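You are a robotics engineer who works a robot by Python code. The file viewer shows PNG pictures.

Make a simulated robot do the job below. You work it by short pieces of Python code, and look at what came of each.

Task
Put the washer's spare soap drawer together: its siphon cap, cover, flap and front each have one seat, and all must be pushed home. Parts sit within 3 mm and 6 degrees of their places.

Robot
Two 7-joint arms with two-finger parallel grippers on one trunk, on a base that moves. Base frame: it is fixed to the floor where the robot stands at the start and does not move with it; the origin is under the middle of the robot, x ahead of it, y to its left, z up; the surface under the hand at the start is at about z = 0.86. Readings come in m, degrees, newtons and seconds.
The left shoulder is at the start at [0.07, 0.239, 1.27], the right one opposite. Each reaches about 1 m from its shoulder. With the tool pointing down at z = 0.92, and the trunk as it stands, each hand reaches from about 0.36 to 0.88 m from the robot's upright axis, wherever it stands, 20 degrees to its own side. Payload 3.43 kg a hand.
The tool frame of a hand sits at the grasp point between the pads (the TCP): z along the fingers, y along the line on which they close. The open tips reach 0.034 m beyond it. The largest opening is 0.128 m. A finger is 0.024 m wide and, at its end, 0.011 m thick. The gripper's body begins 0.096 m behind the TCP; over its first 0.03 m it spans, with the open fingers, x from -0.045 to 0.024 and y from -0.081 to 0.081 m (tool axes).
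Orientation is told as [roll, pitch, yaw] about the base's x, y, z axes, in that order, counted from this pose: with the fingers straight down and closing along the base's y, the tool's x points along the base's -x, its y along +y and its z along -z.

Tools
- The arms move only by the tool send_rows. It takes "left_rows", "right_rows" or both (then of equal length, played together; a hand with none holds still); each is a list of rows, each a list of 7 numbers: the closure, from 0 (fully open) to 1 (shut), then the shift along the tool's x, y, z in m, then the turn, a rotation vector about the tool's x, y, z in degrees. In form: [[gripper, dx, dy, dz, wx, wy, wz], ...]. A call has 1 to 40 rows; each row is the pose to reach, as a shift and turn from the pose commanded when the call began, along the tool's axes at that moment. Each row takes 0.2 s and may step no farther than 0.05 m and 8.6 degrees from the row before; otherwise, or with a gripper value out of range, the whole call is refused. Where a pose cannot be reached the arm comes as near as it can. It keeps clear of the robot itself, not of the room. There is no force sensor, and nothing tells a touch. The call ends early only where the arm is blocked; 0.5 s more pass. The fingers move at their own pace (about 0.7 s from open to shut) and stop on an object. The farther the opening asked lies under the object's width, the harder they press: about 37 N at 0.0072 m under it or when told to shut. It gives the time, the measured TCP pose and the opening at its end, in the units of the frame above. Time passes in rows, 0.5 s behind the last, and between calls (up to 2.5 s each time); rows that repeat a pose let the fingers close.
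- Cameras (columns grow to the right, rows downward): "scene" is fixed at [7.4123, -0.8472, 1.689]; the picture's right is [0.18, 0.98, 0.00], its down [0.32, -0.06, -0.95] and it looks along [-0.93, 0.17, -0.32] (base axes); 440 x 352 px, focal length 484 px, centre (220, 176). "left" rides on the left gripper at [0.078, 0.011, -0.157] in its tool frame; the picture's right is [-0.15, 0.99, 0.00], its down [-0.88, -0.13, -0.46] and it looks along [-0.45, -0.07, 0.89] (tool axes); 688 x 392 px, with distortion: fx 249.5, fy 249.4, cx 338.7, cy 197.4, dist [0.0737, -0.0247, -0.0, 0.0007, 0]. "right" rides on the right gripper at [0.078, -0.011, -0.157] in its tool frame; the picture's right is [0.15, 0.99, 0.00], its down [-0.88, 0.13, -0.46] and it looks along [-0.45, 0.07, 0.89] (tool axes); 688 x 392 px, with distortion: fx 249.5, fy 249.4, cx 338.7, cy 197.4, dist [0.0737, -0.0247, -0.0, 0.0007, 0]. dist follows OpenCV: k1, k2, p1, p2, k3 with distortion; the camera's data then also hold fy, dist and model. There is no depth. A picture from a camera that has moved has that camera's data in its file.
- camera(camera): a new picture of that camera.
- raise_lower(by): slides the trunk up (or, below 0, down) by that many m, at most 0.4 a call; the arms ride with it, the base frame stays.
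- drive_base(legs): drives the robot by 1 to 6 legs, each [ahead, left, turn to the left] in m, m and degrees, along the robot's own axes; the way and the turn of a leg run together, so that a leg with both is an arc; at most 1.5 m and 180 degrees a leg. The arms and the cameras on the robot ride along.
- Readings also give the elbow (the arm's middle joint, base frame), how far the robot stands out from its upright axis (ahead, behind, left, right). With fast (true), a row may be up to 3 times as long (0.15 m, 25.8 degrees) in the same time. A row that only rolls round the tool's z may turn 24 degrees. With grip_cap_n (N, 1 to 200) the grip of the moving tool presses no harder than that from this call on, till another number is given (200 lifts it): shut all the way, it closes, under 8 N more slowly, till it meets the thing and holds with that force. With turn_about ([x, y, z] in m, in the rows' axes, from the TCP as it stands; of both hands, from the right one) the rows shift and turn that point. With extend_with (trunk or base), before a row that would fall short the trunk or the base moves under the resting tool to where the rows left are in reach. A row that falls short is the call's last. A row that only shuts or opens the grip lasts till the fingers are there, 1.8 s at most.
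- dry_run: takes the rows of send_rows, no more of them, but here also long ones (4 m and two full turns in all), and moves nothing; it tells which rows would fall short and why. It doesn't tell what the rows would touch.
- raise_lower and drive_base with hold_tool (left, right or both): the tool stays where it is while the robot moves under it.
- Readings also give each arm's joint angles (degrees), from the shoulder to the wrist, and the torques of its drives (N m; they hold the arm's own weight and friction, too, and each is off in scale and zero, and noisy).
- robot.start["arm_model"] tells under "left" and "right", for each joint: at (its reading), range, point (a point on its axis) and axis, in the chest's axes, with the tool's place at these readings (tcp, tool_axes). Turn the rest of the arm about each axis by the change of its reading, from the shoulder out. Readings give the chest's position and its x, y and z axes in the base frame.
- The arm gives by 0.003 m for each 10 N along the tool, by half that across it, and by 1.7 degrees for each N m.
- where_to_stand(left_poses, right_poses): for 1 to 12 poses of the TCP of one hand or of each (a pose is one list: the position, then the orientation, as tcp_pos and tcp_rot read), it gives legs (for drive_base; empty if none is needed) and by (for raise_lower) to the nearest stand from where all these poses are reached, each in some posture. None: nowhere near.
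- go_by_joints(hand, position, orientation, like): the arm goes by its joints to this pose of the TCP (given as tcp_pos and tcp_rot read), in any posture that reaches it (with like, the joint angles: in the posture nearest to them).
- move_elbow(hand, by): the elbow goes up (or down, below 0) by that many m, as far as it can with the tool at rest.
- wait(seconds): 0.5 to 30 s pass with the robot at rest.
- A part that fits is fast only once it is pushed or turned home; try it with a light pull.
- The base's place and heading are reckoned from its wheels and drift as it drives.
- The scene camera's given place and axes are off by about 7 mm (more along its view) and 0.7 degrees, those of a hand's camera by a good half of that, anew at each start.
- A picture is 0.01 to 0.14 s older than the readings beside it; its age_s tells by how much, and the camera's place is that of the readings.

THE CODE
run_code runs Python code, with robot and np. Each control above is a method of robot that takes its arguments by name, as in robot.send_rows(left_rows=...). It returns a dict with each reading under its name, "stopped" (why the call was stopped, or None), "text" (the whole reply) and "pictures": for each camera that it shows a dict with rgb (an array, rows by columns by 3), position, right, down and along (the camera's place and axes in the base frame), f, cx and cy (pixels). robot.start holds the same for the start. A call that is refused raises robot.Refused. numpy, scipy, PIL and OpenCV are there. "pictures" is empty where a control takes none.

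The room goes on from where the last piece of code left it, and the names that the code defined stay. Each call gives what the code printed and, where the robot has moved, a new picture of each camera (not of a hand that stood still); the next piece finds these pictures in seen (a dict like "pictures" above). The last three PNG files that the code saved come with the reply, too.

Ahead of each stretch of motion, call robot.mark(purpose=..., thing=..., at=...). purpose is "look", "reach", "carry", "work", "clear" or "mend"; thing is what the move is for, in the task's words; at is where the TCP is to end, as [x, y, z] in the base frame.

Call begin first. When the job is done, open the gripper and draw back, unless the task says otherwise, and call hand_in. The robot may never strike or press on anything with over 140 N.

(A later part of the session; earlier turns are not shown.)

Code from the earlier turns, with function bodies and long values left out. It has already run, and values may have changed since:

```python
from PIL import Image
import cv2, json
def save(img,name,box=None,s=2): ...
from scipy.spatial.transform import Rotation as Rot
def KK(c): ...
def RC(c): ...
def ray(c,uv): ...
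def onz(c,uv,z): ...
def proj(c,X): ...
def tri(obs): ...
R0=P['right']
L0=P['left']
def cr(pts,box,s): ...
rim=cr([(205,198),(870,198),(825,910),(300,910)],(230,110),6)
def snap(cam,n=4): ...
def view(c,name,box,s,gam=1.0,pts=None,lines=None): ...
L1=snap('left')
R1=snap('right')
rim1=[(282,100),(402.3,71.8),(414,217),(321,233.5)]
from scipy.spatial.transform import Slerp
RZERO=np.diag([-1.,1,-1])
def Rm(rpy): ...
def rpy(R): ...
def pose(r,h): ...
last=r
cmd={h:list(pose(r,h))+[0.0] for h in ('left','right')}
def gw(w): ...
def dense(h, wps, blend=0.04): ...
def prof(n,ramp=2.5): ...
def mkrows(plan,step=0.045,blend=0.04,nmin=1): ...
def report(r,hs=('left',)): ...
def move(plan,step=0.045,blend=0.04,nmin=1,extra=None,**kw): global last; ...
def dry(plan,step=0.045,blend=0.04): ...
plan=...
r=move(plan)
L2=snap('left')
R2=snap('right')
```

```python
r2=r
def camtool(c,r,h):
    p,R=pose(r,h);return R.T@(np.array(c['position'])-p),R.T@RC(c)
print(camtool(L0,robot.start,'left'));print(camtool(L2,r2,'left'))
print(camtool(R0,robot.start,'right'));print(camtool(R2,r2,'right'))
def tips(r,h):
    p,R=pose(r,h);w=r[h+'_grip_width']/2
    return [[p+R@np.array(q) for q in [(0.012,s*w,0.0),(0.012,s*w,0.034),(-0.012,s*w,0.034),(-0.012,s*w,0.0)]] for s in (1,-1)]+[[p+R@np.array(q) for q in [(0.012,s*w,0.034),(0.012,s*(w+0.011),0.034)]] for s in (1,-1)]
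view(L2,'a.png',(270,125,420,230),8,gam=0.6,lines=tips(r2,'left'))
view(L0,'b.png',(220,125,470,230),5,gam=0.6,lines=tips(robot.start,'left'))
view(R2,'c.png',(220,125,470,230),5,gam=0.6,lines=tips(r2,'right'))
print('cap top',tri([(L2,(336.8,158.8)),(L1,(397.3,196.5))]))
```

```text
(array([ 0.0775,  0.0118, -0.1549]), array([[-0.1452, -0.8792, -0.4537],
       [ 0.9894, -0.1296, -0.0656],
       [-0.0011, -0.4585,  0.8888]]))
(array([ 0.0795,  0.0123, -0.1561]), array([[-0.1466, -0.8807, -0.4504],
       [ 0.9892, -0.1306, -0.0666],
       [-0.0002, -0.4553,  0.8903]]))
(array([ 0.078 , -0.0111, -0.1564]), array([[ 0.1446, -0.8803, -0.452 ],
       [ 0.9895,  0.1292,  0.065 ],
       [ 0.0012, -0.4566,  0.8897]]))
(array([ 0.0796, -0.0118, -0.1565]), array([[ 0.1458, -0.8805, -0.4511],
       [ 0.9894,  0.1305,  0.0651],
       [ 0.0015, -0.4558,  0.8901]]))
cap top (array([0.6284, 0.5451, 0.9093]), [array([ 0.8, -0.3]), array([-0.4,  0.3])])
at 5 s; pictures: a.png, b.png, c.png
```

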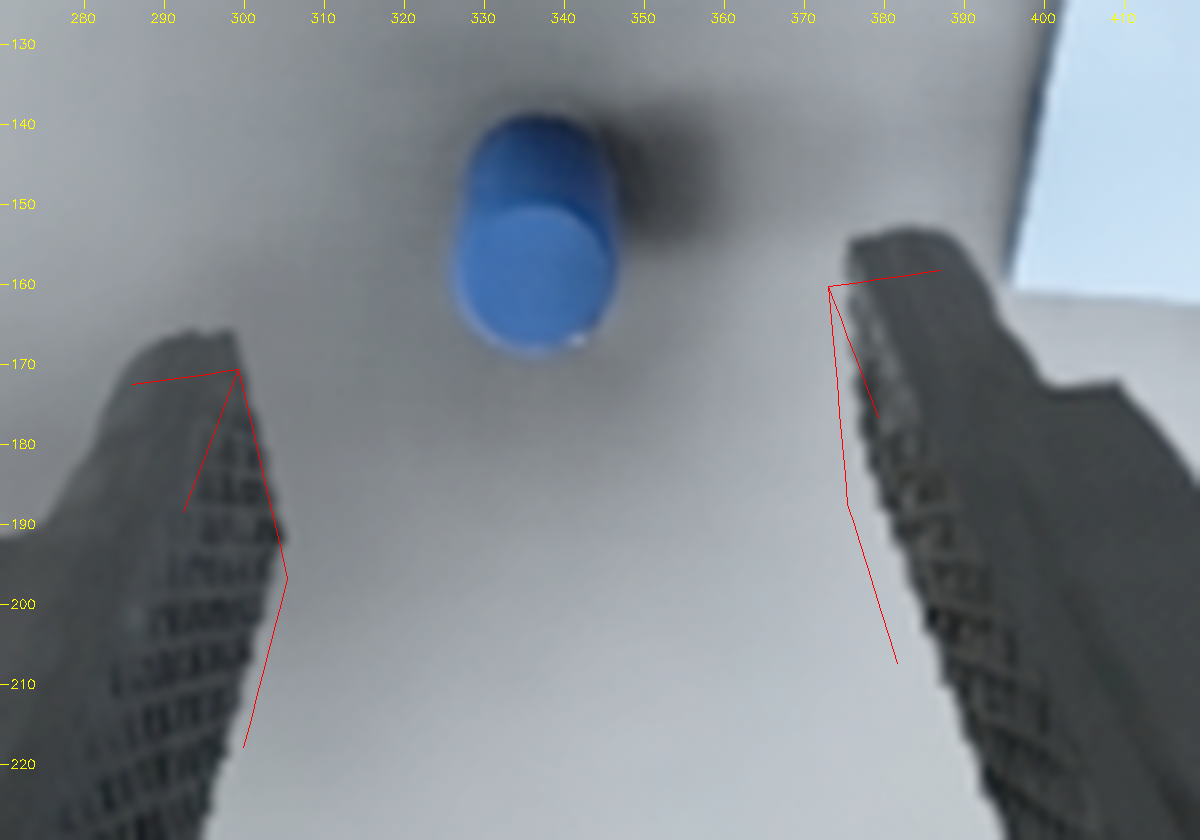

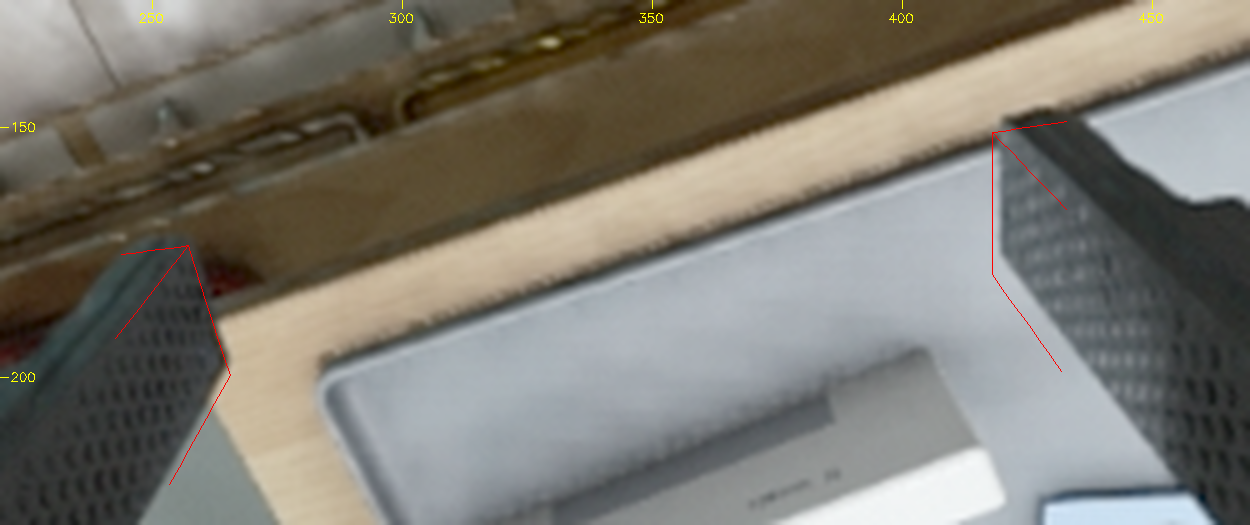

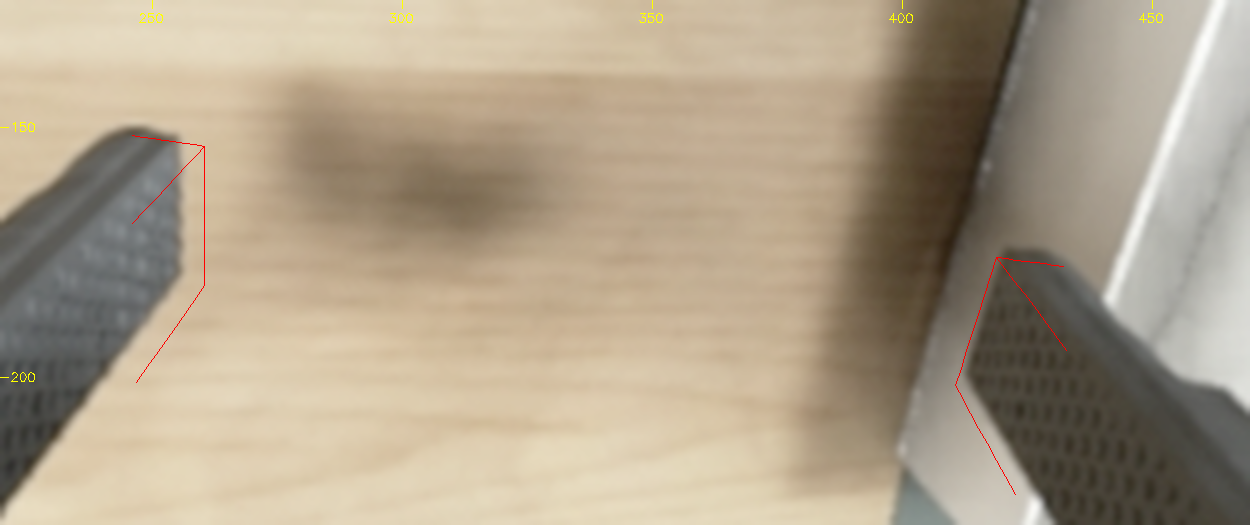

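```python
view(L2,'a.png',(385,30,535,180),8)
view(L2,'b.png',(430,160,540,225),11)
view(L2,'c.png',(100,0,330,70),6,gam=1.0)
```

```text
at 5 s; pictures: a.png, b.png, c.png
```

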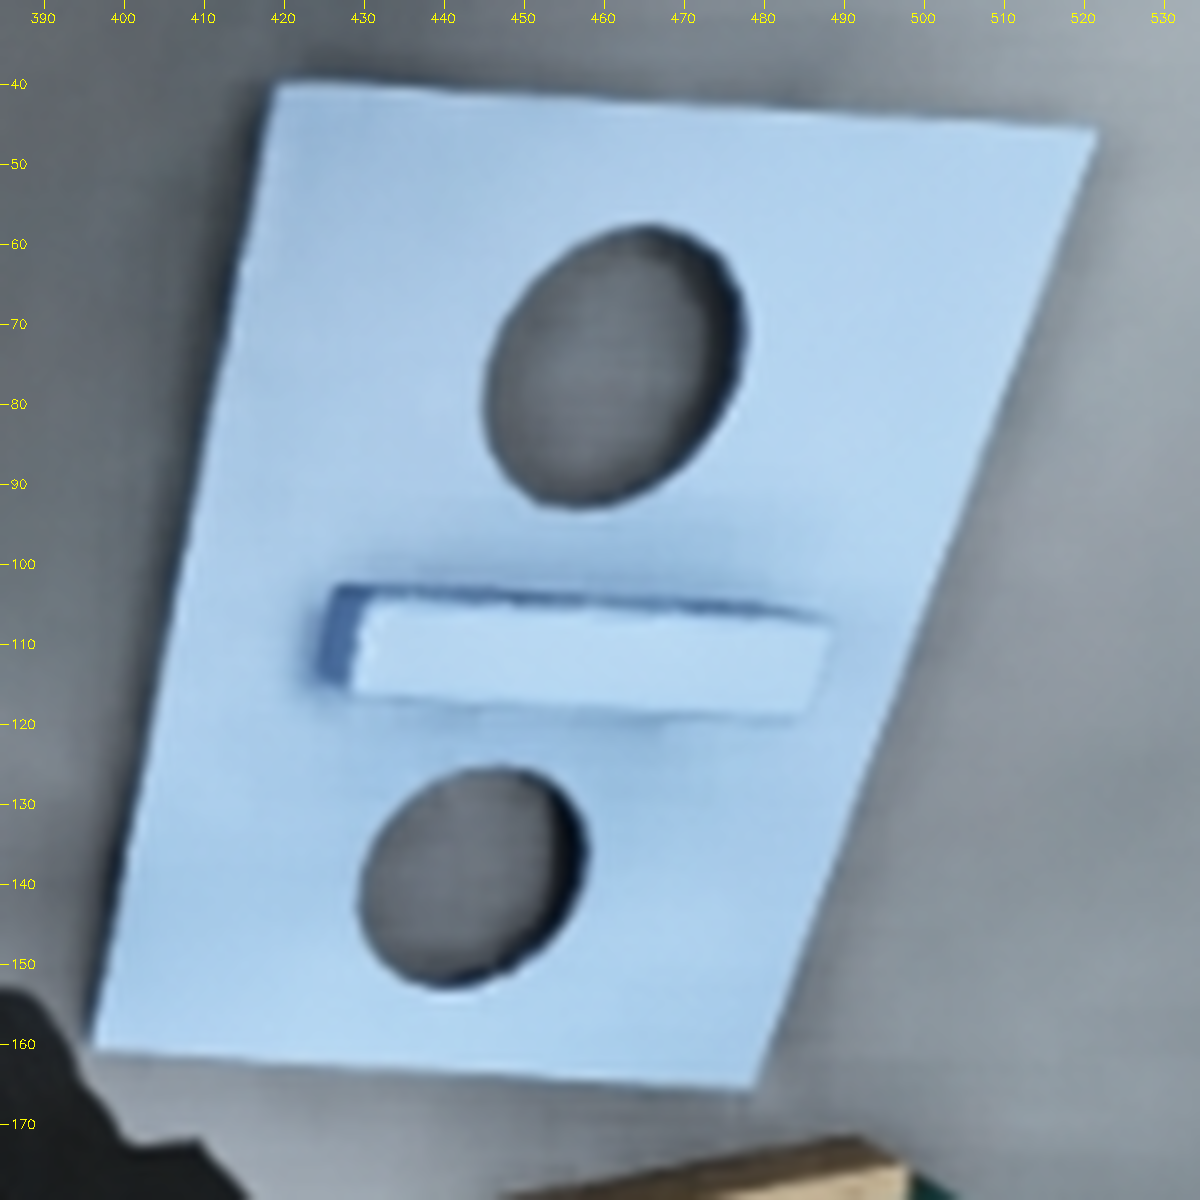

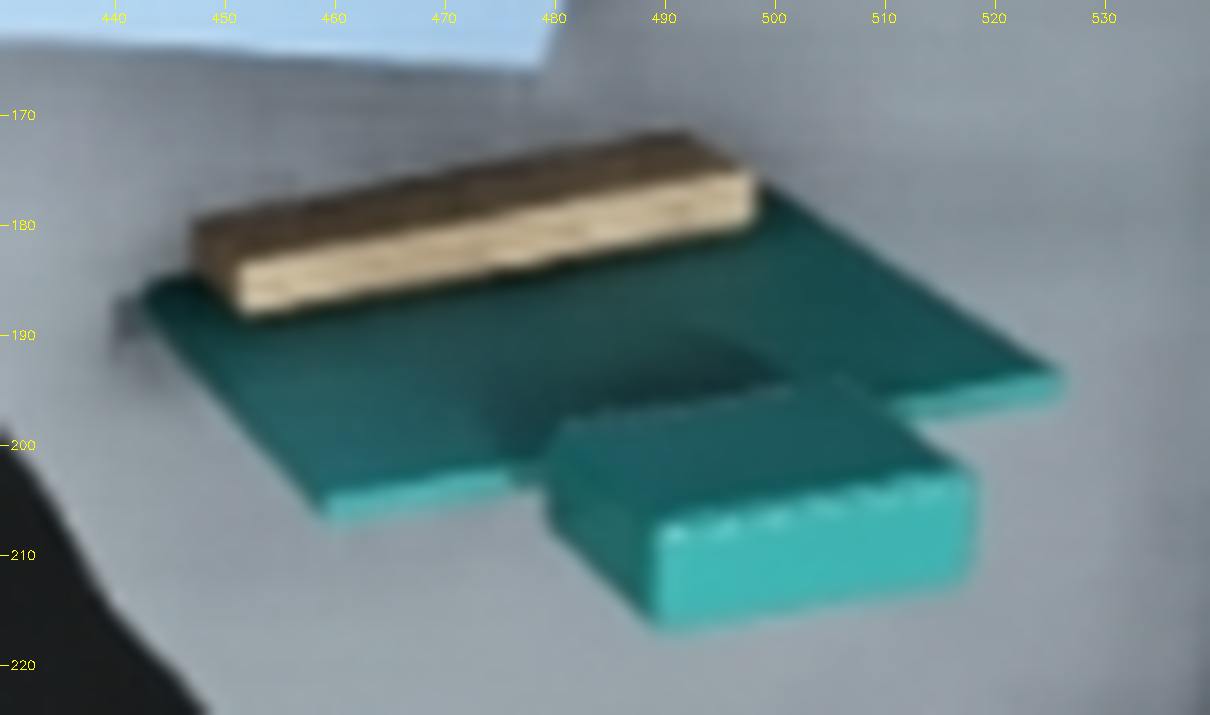

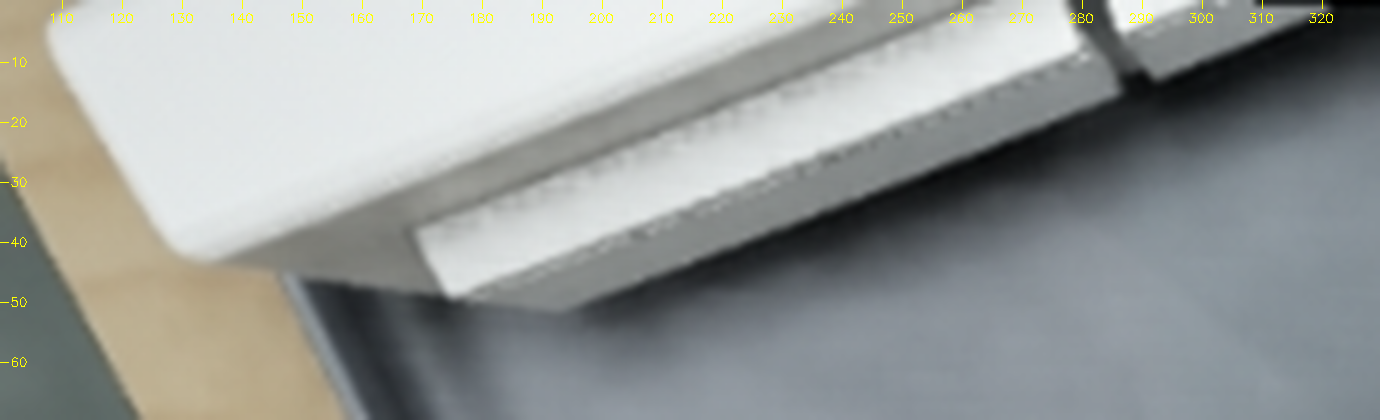

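```python
from scipy.optimize import least_squares
def orth(M): return Rot.from_matrix(M).as_matrix()
MNT={}
Rl=orth(np.array([[-0.1457,-0.8803,-0.4515],[0.9893,-0.1302,-0.0657],[-0.0009,-0.4562,0.8899]]))
MNT['left']=(np.array([0.0785,0.0113,-0.1565]),Rl)
Fy=np.diag([1,-1,1.]);MNT['right']=(Fy@MNT['left'][0],Fy@Rl@np.diag([-1,1,1.]))
V={}
def addview(name,c,r,h,stand=1,usecmd=None):
    p,R=pose(r,h);t,Q=MNT[h]
    Rc=orth(RC(c))@Q.T
    Rs=[R,Rc]+([usecmd[1]] if usecmd is not None else [])
    Ra=Rot.from_matrix(np.array(Rs)).mean().as_matrix()
    pc=np.array(c['position'])-Ra@t
    pa=np.mean([p,pc]+([usecmd[0]] if usecmd is not None else []),0)
    V[name]=dict(c=c,h=h,p=pa,R=Ra,stand=stand,w=r[h+'_grip_width'])
    PAR['v_'+name]=np.zeros(6);PRI['v_'+name]=(np.zeros(6),np.r_[[0.0005]*3,[np.radians(0.08)]*3])
PAR={};PRI={}
def par(n,v,s=None):
    PAR[n]=np.array(v,float).ravel()
    if s is not None: PRI[n]=(PAR[n].copy(),np.broadcast_to(np.array(s,float),PAR[n].shape).copy())
for h in MNT: par('m_'+h,np.zeros(6),np.r_[[0.003]*3,[np.radians(0.35)]*3])
par('drift',np.zeros(3),[0.003,0.003,np.radians(0.3)]);par('pad',[0.001,0.0],[0.001,0.0005])
def rv(w): return cv2.Rodrigues(np.array(w,float))[0]
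def toolpose(n,Q=None):
    Q=Q or PAR;v=V[n];d=Q['v_'+n]
    p=v['p']+d[:3];R=rv(d[3:])@v['R']
    if v['stand']==0:
        D=rv([0,0,Q['drift'][2]]);p=D@p+np.r_[Q['drift'][:2],0];R=D@R
    return p,R
def mount(h,Q=None):
    Q=Q or PAR;t,M=MNT[h];m=Q['m_'+h];return t+m[:3],rv(m[3:])@M
def campose(n,Q=None):
    p,R=toolpose(n,Q);t,M=mount(V[n]['h'],Q);return p+R@t,R@M
def cam(n):
    p,R=campose(n);c=dict(V[n]['c']);c.update(position=p,right=R[:,0],down=R[:,1],along=R[:,2]);return c
def pix(Y):
    x=Y[:,0]/Y[:,2];y=Y[:,1]/Y[:,2];r2=x*x+y*y;k=1+0.0737*r2-0.0247*r2*r2
    return np.c_[338.7+249.5*(x*k+0.0007*(r2+2*x*x)),197.4+249.4*(y*k+2*0.0007*x*y)]
def pj(n,X,Q=None):
    p,R=campose(n,Q);return pix((np.array(X,float).reshape(-1,3)-p)@R)
def pjt(h,X,Q=None):
    p,R=mount(h,Q);return pix((np.array(X,float).reshape(-1,3)-p)@R)
RES={}
def solve(verbose=True,free=None):
    ks=list(PAR) if free is None else free;ix=np.cumsum([0]+[len(PAR[k]) for k in ks])
    def un(x):
        Q=dict(PAR);Q.update({k:x[ix[i]:ix[i+1]] for i,k in enumerate(ks)});return Q
    def F(x):
        Q=un(x);return np.concatenate([np.ravel(f(Q)) for f in RES.values()]+[(Q[k]-PRI[k][0])/PRI[k][1] for k in ks if k in PRI])
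    s=least_squares(F,np.concatenate([PAR[k] for k in ks]),x_scale=0.001,loss='soft_l1',f_scale=2.0,max_nfev=25)
    PAR.update({k:v.copy() for k,v in un(s.x).items()})
    C=np.linalg.pinv(s.jac.T@s.jac);sd=np.sqrt(np.diag(C));global SD
    SD={k:sd[ix[i]:ix[i+1]] for i,k in enumerate(ks)}
    if verbose:
        print({k:round(float(np.sqrt(np.mean(np.ravel(f(PAR))**2))),2) for k,f in RES.items()})
        for h in MNT:
            if 'm_'+h in SD: print(h,PAR['m_'+h][:3]*1000,np.degrees(PAR['m_'+h][3:]),'sd',SD['m_'+h][:3]*1000,np.degrees(SD['m_'+h][3:]))
def point(name,obs,s=0.5):
    par(name,tri([(cam(n),uv) for n,uv in obs.items()])[0])
    RES[name]=lambda Q:np.array([(pj(n,Q[name],Q)[0]-uv)/s for n,uv in obs.items()])
def finger(key,h,w,obs,s=0.6):
    RES[key]=lambda Q:np.array([(pjt(h,[(sx*0.012,sy*(w/2+Q['pad'][0]),0.034+Q['pad'][1])],Q)[0]-uv)/s for (sx,sy),uv in obs.items()])
r1=dict(left_tcp_pos=[0.4981,0.4923,1.1138],left_tcp_rot=[-0.1,0.1,-11.8],left_grip_width=0.1282,right_tcp_pos=[0.6638,0.0089,1.1196],right_tcp_rot=[0,0,-11.9],right_grip_width=0.1278)
addview('L0',L0,robot.start,'left',0);addview('R0',R0,robot.start,'right',0)
addview('L1',L1,r1,'left');addview('R1',R1,r1,'right')
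addview('L2',L2,r2,'left',usecmd=cmd['left']);addview('R2',R2,r2,'right',usecmd=cmd['right'])
finger('fL2','left',0.060,{(1,1):(375.5,154.8),(1,-1):(298.6,165.7),(-1,-1):(305.2,191.6)})
finger('fL0','left',0.128,{(1,1):(419.7,148),(-1,1):(419.7,175.3),(1,-1):(257.2,171.7),(-1,-1):(265,196.5)})
finger('fR0','right',0.128,{(1,-1):(255.3,152),(-1,-1):(255.8,179),(1,1):(420.7,174.5),(-1,1):(413,199.5)})
c0=lambda p:cr([p],(260,100),4)[0]
point('cv1',{'L0':c0((676,500)),'L1':(425.3,117),'L2':(419,39.7)})
point('cv2',{'L1':(490.8,97.7),'L2':(522.2,45.5)})
point('cv3',{'L1':(490.5,168.5),'L2':(478.8,165.8)})
point('cvh',{'L0':c0((771,543)),'L1':(458.3,125),'L2':(461,76)})
point('rib1',{'L1':(444.3,148.5),'L2':(430.3,104.8)})
point('rib2',{'L1':(482.3,138),'L2':(488.7,107.3)})
point('cap',{'L1':(397.3,196.5),'L2':(336.2,159.2),'R0':cr([(586,727)],(500,20),4)[0]})
point('fl1',{'L1':(527.5,180.3),'L2':(526.3,193.3)})
point('wood1',{'L1':(507.5,170),'L2':(498,175)})
point('fr1',{'L0':c0((200,625)),'L1':(282.5,172),'R0':cr([(515,400)],(500,20),4)[0]},0.8)
point('fr2',{'L0':c0((628,457)),'L1':(397,81.5)},0.8)
point('hk1',{'L1':(307,176.5),'L2':(174.7,49.7)})
point('hk2',{'L1':(352.3,142.5),'L2':(280,7.5)})
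point('pipe',{'R0':cr([(676,328)],(230,110),6)[0],'R1':(369,110.3),'R2':(561.5,80.5)})
point('d1',{'R0':rim[0],'R1':rim1[0]},0.7)
point('d2',{'R0':rim[1],'R1':rim1[1],'R2':(640.5,42)},0.7)
point('d3',{'R0':rim[2],'R1':rim1[2],'R2':(526.7,235)},0.7)
point('d4',{'R0':rim[3],'R1':rim1[3],'R2':(420.5,240.3)},0.7)
solve()
for k in PAR:
    if not k.startswith(('v_','m_')): print(k,PAR[k],np.round(SD[k]*1000,1))
```

```text
{'fL2': 0.75, 'fL0': 0.75, 'fR0': 0.89, 'cv1': 0.3, 'cv2': 0.07, 'cv3': 0.43, 'cvh': 0.23, 'rib1': 0.01, 'rib2': 0.01, 'cap': 0.49, 'fl1': 0.05, 'wood1': 0.25, 'fr1': 0.49, 'fr2': 0.11, 'hk1': 0.07, 'hk2': 0.35, 'pipe': 0.14, 'd1': 0.05, 'd2': 0.08, 'd3': 0.32, 'd4': 0.18}
left [-1.8734 -0.3284 -2.1078] [-0.0256 -0.152   0.1127] sd [0.8907 0.8165 1.4628] [0.2143 0.2099 0.1503]
right [-1.2276 -0.0742  1.9548] [-0.3057  0.0201  0.152 ] sd [1.0028 0.9814 1.3726] [0.234  0.2491 0.1384]
drift [0.0001 0.0001 0.0011] [1.  1.6 2.4]
pad [ 0.0016 -0.    ] [0.4 0.5]
cv1 [0.5344 0.6191 0.873 ] [0.9 1.  2.6]
cv2 [0.5414 0.7107 0.8751] [1.  1.7 3.1]
cv3 [0.6543 0.7022 0.8751] [2.2 2.8 5.1]
cvh [0.5643 0.6631 0.8739] [1.  1.3 2.8]
rib1 [0.5873 0.6334 0.8893] [1.1 1.4 3.9]
rib2 [0.5907 0.6878 0.8902] [1.1 1.9 3.6]
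cap [0.6344 0.5437 0.906 ] [1.2 0.7 2.8]
fl1 [0.6689 0.7313 0.9159] [2.1 2.7 3.8]
wood1 [0.6663 0.7269 0.8744] [2.3 3.  4.9]
fr1 [0.5211 0.3988 0.9385] [1.1 1.1 2.1]
fr2 [0.4646 0.5792 0.9391] [1.4 1.2 4.1]
hk1 [0.5443 0.4244 0.9229] [0.9 1.2 2.6]
hk2 [0.5189 0.5055 0.9238] [0.8 0.7 2.6]
pipe [0.642  0.0561 0.896 ] [1.  1.  1.5]
d1 [ 0.619  -0.0618  0.9154] [1.7 2.  7.5]
d2 [0.5963 0.0961 0.9147] [1.  1.  1.8]
d3 [0.8135 0.1276 0.9164] [1.3 1.5 1.8]
d4 [ 0.8367 -0.0309  0.9162] [1.3 1.2 1.8]
at 5 s; pictures: none, as the robot has not moved
```

```python
robot.mark(purpose="reach",thing="siphon cap",at=[0.6344,0.5437,0.922])
r=move({'left':[((0.6344,0.5437,0.95),(0,0,8.2),gw(0.045)),((0.6344,0.5437,0.922),None,gw(0.04))]},step=0.03,blend=0.015)
L3=snap('left');addview('L3',L3,r,'left',usecmd=cmd['left'])
def circ(c,rad,n=24): 
    t=np.linspace(0,2*np.pi,n+1);return np.array(c)+rad*np.c_[np.cos(t),np.sin(t),0*t]
view(cam('L3'),'a.png',(290,130,390,220),10,gam=0.7,pts=[PAR['cap']])
view(cam('L3'),'b.png',(400,0,600,220),5,pts=[PAR[k] for k in ('cv1','cv2','cv3','rib1','rib2','fl1','wood1')])
```

```text
t 7.3 stopped None
left [0.6329 0.5427 0.9226] [-0.1, 0.2, 8.2] w 0.04 | err mm [-1.5 -1.   0.6] deg [-0.13  0.18  0.  ]
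   q [16.3, 79.8, -24.6, 109.5, 78.1, -85.7, 43.4] tau [10.32, 16.26, 6.23, 2.65, 0.26, -0.5, 0.13] elbow [0.3356, 0.7116, 1.1907]
at 7 s; pictures: scene, left, a.png, b.png
```

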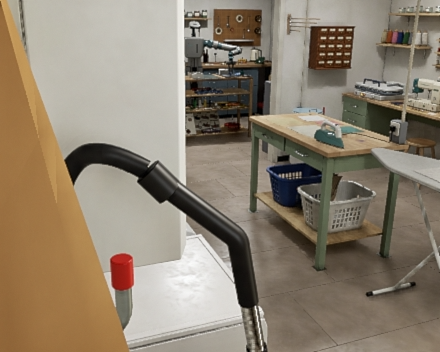

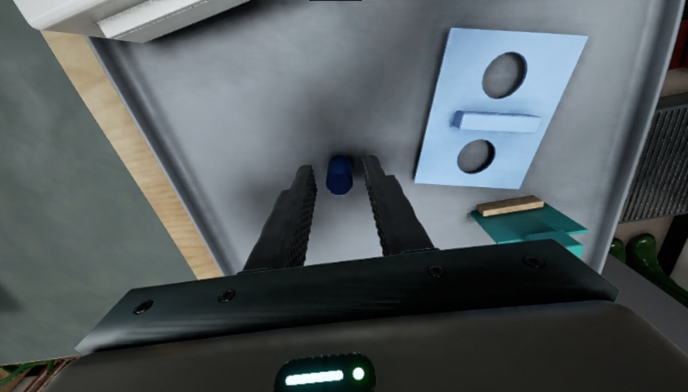

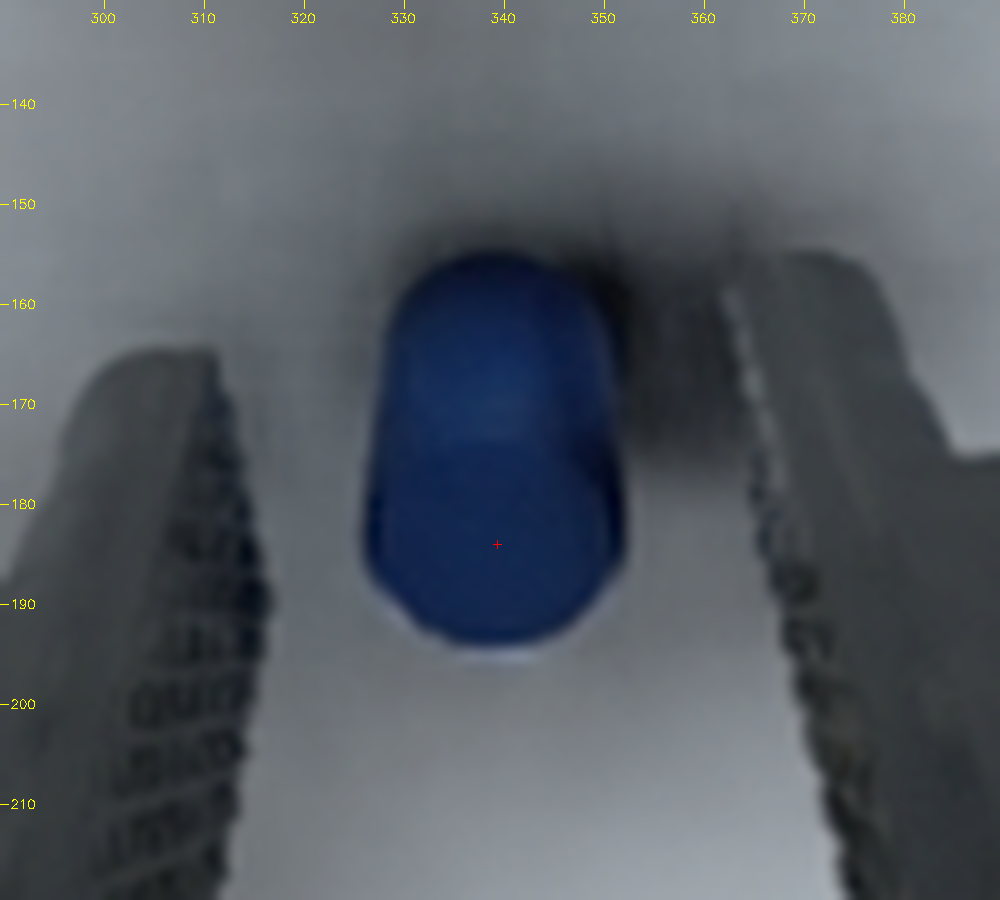

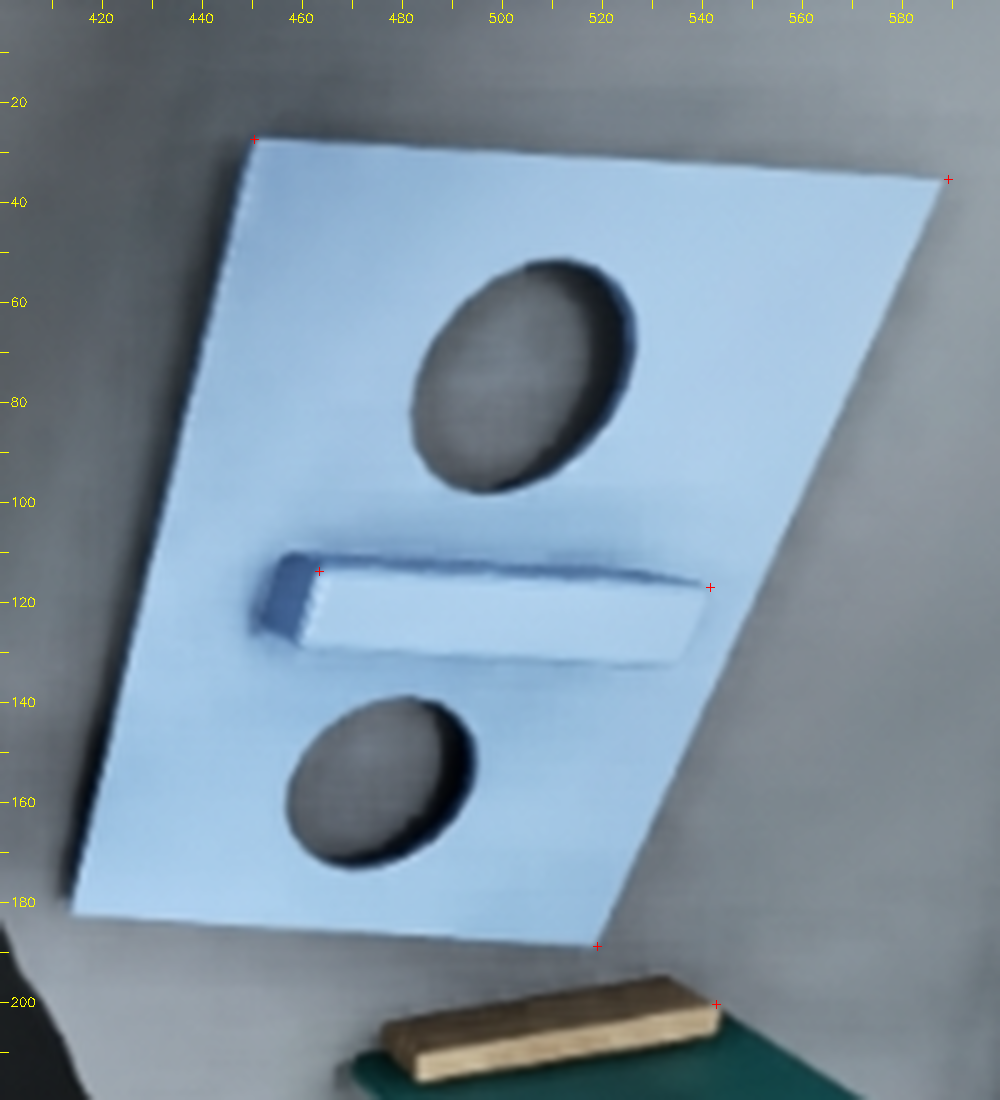

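```python
def grip(h,g,n=1,**kw):
    global last
    r=robot.send_rows(**{h+'_rows':[[float(g),0,0,0,0,0,0]]*n},**kw);cmd[h][2]=g;last=r;report(r,[h]);return r
robot.mark(purpose="reach",thing="siphon cap",at=[0.6344,0.5437,0.922])
r=grip('left',1.0)
L4=snap('left');addview('L4',L4,r,'left',usecmd=cmd['left'])
view(cam('L4'),'a.png',(290,130,390,220),10,gam=0.6,pts=[PAR['cap']])
```

```text
t 7.8 stopped None
left [0.6328 0.544  0.9226] [-0.2, 0.2, 8.2] w 0.0201 | err mm [-1.6  0.3  0.6] deg [-0.23  0.17  0.  ]
   q [16.3, 79.9, -24.6, 109.5, 78.2, -85.6, 43.5] tau [9.64, 16.54, 5.81, 2.53, 0.33, -0.33, 0.06] elbow [0.3356, 0.7116, 1.1907]
at 8 s; pictures: scene, left, a.png
```

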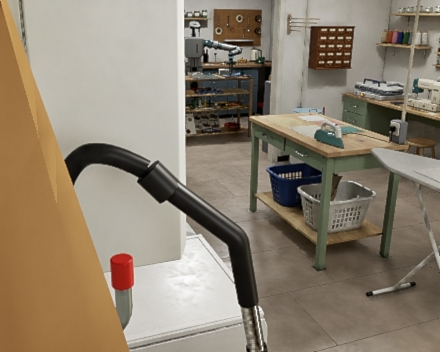

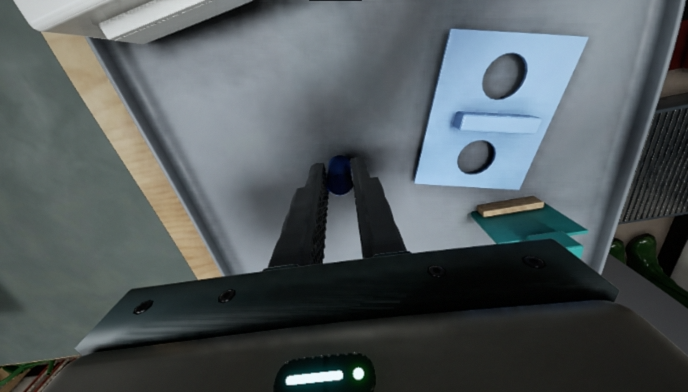

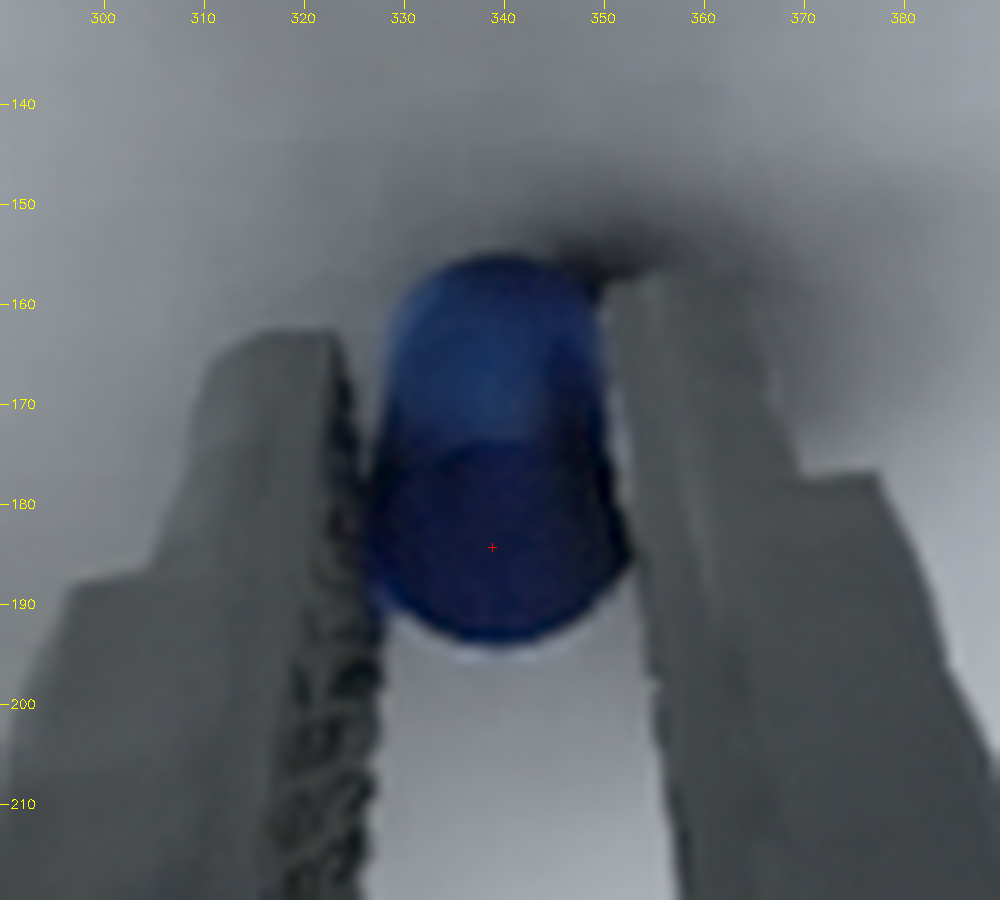

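```python
plan={'left':[((0.6344,0.5437,1.01),None,None),((0.642,0.09,1.015),None,None),((0.642,0.056,0.99),None,None)]}
dry(plan)
robot.mark(purpose="carry",thing="siphon cap",at=[0.642,0.056,0.99])
r=move(plan)
L5=snap('left');addview('L5',L5,r,'left',usecmd=cmd['left'])
R5=snap('right');addview('R5',R5,r,'right',usecmd=cmd['right'])
view(cam('L5'),'a.png',(170,70,430,290),4,pts=[PAR[k] for k in ('pipe','d1','d2','d3','d4')])
view(cam('L5'),'b.png',(300,115,380,200),12,pts=[PAR['pipe']])
view(cam('R5'),'c.png',(520,40,688,150),7,pts=[PAR['pipe']])
```

```text
16 rows: every row is in reach
t 12.0 stopped None
left [0.6396 0.0546 0.9907] [0.0, 0.0, 8.1] w 0.0197 | err mm [-2.4 -1.4  0.7] deg [ 0.   0.  -0.1]
   q [76.9, 26.6, -79.2, 108.5, 80.1, -98.1, 100.0] tau [23.06, -0.68, 6.62, 2.66, 0.3, -0.39, 0.03] elbow [0.6123, 0.3918, 1.1868]
at 12 s; pictures: scene, left, a.png, b.png, c.png
```

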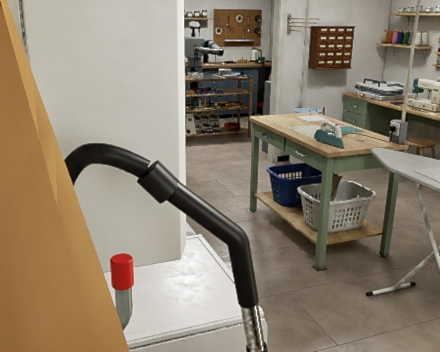

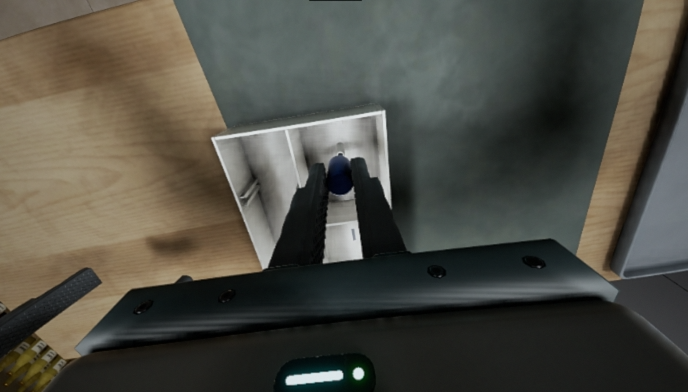

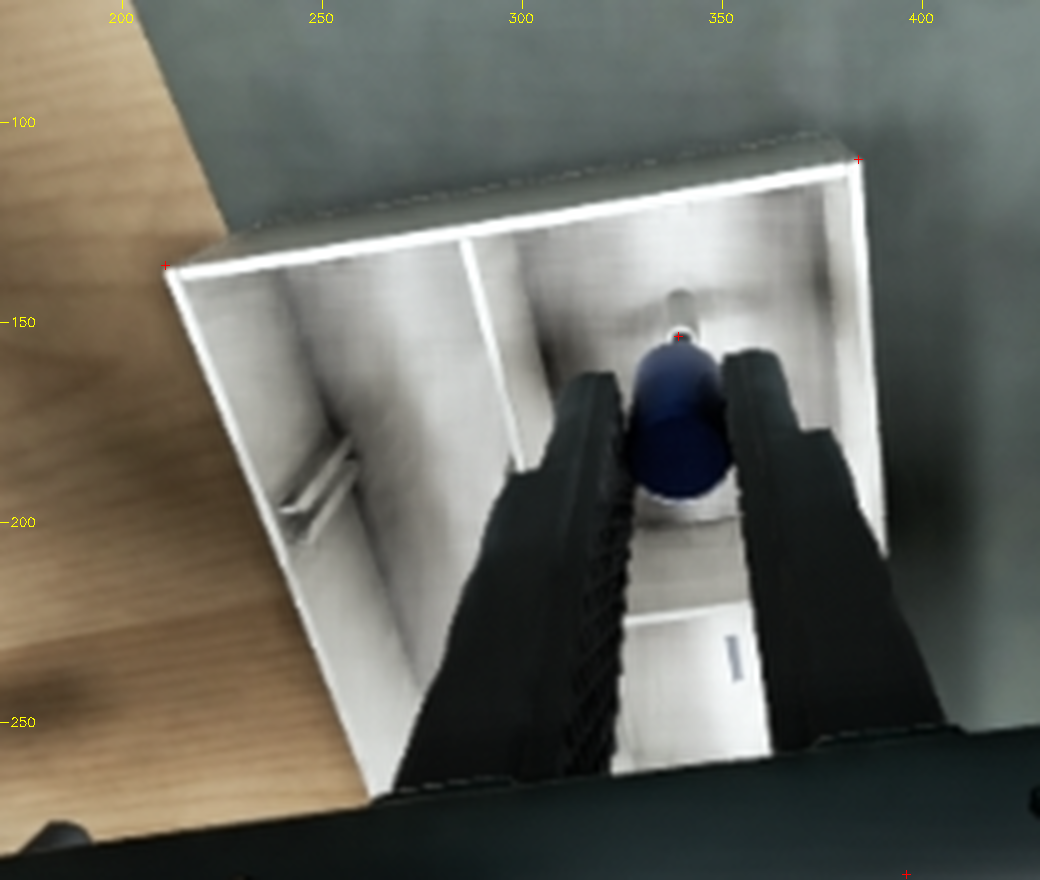

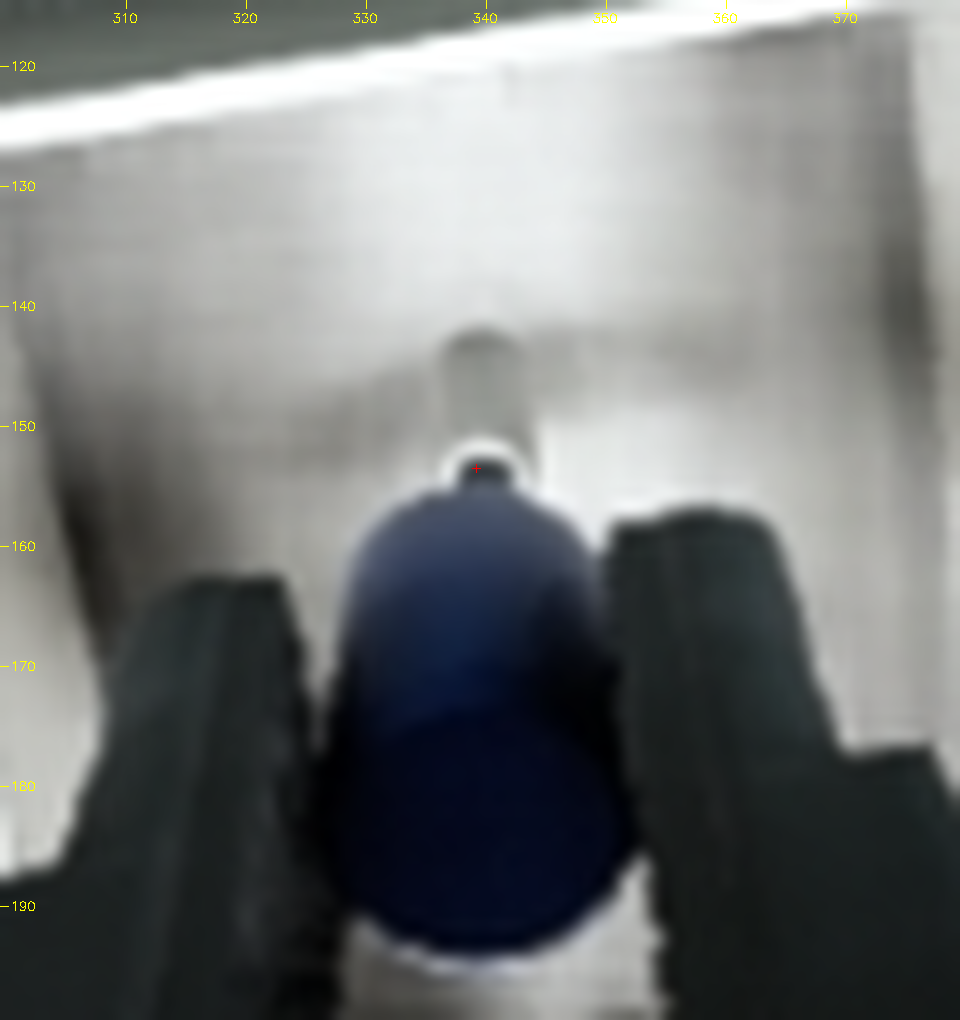

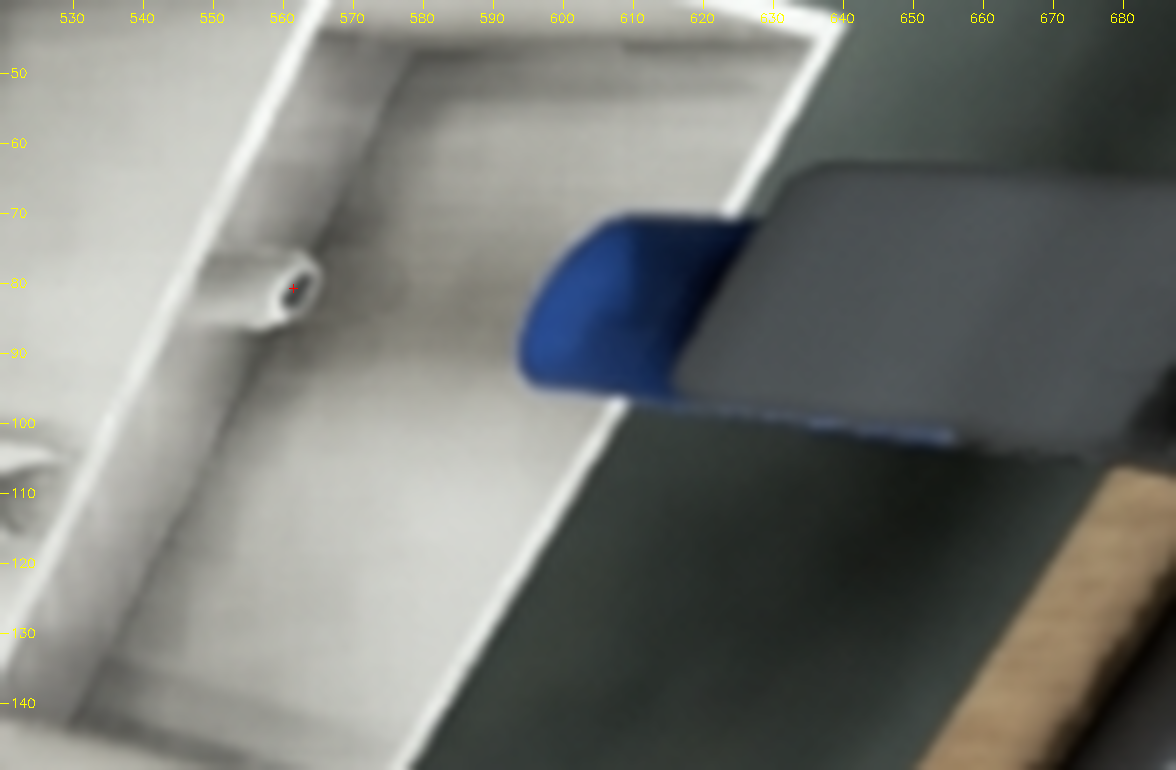

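```python
from scipy.ndimage import map_coordinates, gaussian_filter1d
EDG={}
def findedge(img,uv,nrm,mode,rng):
    s=np.arange(-rng-3,rng+3.01,0.125);tg=np.c_[-nrm[:,1],nrm[:,0]]
    out=[];ok=[]
    for p,n,t in zip(uv,nrm,tg):
        pr=0
        for o in (-1,0,1):
            q=p+s[:,None]*n+o*t*0.8
            pr=pr+np.array([map_coordinates(img[k],[q[:,1],q[:,0]],order=3,mode='nearest',prefilter=False) for k in range(3)])/3
        if mode=='ridge':
            sc=-gaussian_filter1d(pr.mean(0),9,order=2)*64*2
        elif mode=='dark':
            sc=gaussian_filter1d(pr.mean(0),9,order=2)*64*2
        else:
            d=gaussian_filter1d(pr,4,axis=1,order=1)*8
            sc=np.linalg.norm(d,axis=0)/1.7 if mode=='any' else d.mean(0)*(1 if mode=='+' else -1)
        m=np.abs(s)<=rng;i=np.argmax(np.where(m,sc,-1e9))
        out.append(p+s[i]*n);ok.append(sc[i]>4 and abs(s[i])<rng-0.01 and 2<p[0]<685 and 2<p[1]<389)
    return np.array(out),np.array(ok)
from scipy.ndimage import spline_filter
def spl(n):
    if 'spl' not in V[n]: V[n]['spl']=[spline_filter(V[n]['c']['rgb'][:,:,k].astype(float),3) for k in range(3)]
    return V[n]['spl']
def edge(key,n,fun,mode='any',rng=2.5,s=0.3,keep=None):
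    # fun(Q) -> ordered 3D points of one curve
    uv=pj(n,fun(PAR));tg=np.gradient(uv,axis=0);tg/=np.linalg.norm(tg,axis=1,keepdims=True);nr=np.c_[-tg[:,1],tg[:,0]]
    e,ok=findedge(spl(n),uv,nr,mode,rng)
    if keep is not None: ok&=keep(uv)
    key=key+'@'+n;EDG[key]=(n,fun,mode,rng,s,keep,e[ok])
    if ok.sum()<2: RES.pop(key,None);return
    sg=s*max(1,np.sqrt(ok.sum()/4))
    RES[key]=lambda Q:(((pj(n,fun(Q),Q)-e)*nr).sum(1)/sg)[ok]
def redo(pref='',rng=None):
    for k,(n,fun,mode,r_,s,keep,e) in list(EDG.items()):
        if k.startswith(pref): edge(k.split('@')[0],n,fun,mode,rng or r_,s,keep)
def drop(pref):
    for D in (RES,EDG):
        for k in [k for k in D if k.startswith(pref)]: D.pop(k)
def showfit(n,name,box,s,gam=1.0,pref='',lines=None,pts=None):
    c=cam(n);view(c,name,box,s,gam,lines=lines,pts=pts);im=np.array(Image.open(name))
    T=lambda p:(int(round((p[0]-box[0]+0.5)*s-0.5)),int(round((p[1]-box[1]+0.5)*s-0.5)))
    for k,v in EDG.items():
        if v[0]==n and k.startswith(pref):
            q=pj(n,v[1](PAR))
            for a,b in zip(q[:-1],q[1:]): cv2.line(im,T(a),T(b),(255,0,0),1)
            for p in v[-1]: cv2.circle(im,T(p),2,(0,220,0),-1)
    Image.fromarray(im).save(name)
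def seg(a,b,n=10): return np.linspace(np.array(a,float),np.array(b,float),n)
# drawer: origin = centre of the near-right wall corner on the rim; a along the length, b across
par('D',[0.620,-0.061,0.9155,np.radians(8.2),0,0]);PRI['D']=(PAR['D'].copy(),np.array([1,1,1,1,0.002,0.002]))
par('Dd',[0.217,0.157,0.068,0.118])
def DW(Q,X,key='D'):
    d=Q[key];return np.array(X,float).reshape(-1,3)@(rv([d[4],d[5],0])@rv([0,0,d[3]])).T+d[:3]
def wall(name,t0,t1,key='D',n=12):
    def f(Q):
        L,W,b1,a1=Q['Dd']
        A,B={'near':((0,0),(0,W)),'far':((L,0),(L,W)),'right':((0,0),(L,0)),'left':((0,W),(L,W)),'div':((0,b1),(L,b1)),'cross':((a1,b1),(a1,W))}[name]
        A=np.r_[A,0];B=np.r_[B,0]
        return DW(Q,seg(A+t0*(B-A),A+t1*(B-A),n),key)
    return f
for k in ('d1','d2','d3','d4'): RES.pop(k);PAR.pop(k)
for n in ('R0','R1'):
    for w in ('near','far','right','left','div','cross'): edge('D'+w,n,wall(w,0.06,0.94),'ridge',3)
for w,t0,t1 in (('near',0.25,0.95),('far',0.68,0.95),('right',0.05,0.62),('left',0.05,0.95),('div',0.05,0.85),('cross',0.1,0.9)): edge('D'+w,'R2',wall(w,t0,t1),'ridge',3)
for w,t0,t1 in (('near',0.05,0.95),('right',0.04,0.75),('left',0.04,0.4),('div',0.04,0.25),('cross',0.25,0.55)): edge('D'+w,'L5',wall(w,t0,t1),'ridge',3)
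point('pipe',{'R0':cr([(676,328)],(230,110),6)[0],'R1':(369,110.3),'R2':(561.6,80.7),'L5':(340.0,154.6)},0.3)
solve(False);redo('D',2);solve()
print(PAR['D'],np.degrees(PAR['D'][3:]),PAR['Dd'],PAR['pipe'],SD['pipe'])
showfit('L5','a.png',(190,90,410,290),5);showfit('R2','b.png',(400,0,660,260),4)
```

```text
{'fL2': 0.74, 'fL0': 0.81, 'fR0': 1.01, 'cv1': 0.33, 'cv2': 0.08, 'cv3': 0.41, 'cvh': 0.24, 'rib1': 0.03, 'rib2': 0.0, 'cap': 0.49, 'fl1': 0.0, 'wood1': 0.29, 'fr1': 0.3, 'fr2': 0.05, 'hk1': 0.15, 'hk2': 0.42, 'pipe': 0.66, 'Dnear@R0': 0.15, 'Dfar@R0': 0.29, 'Dright@R0': 0.19, 'Dleft@R0': 0.19, 'Ddiv@R0': 0.3, 'Dnear@R1': 0.19, 'Dfar@R1': 0.15, 'Dright@R1': 0.11, 'Dleft@R1': 0.21, 'Ddiv@R1': 0.18, 'Dnear@R2': 0.42, 'Dfar@R2': 0.64, 'Dright@R2': 0.13, 'Dleft@R2': 0.19, 'Ddiv@R2': 0.19, 'Dcross@R2': 1.02, 'Dnear@L5': 0.34, 'Dright@L5': 0.3, 'Dleft@L5': 0.24, 'Ddiv@L5': 0.31, 'Dcross@L5': 0.37}
left [-2.0832 -0.2861 -1.2474] [-0.0493 -0.1652  0.2381] sd [0.7725 0.7023 1.2942] [0.1832 0.1814 0.119 ]
right [-1.7945 -0.7151  1.9229] [-0.4942  0.1374  0.1325] sd [0.7763 0.5455 1.2855] [0.1156 0.1408 0.1074]
[ 0.6202 -0.0605  0.9159  0.1454 -0.     -0.0003] [ 8.3285 -0.001  -0.0162] [0.2178 0.1573 0.0681 0.1175] [0.6421 0.0567 0.897 ] [0.0006 0.0005 0.0012]
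at 12 s; pictures: a.png, b.png
```

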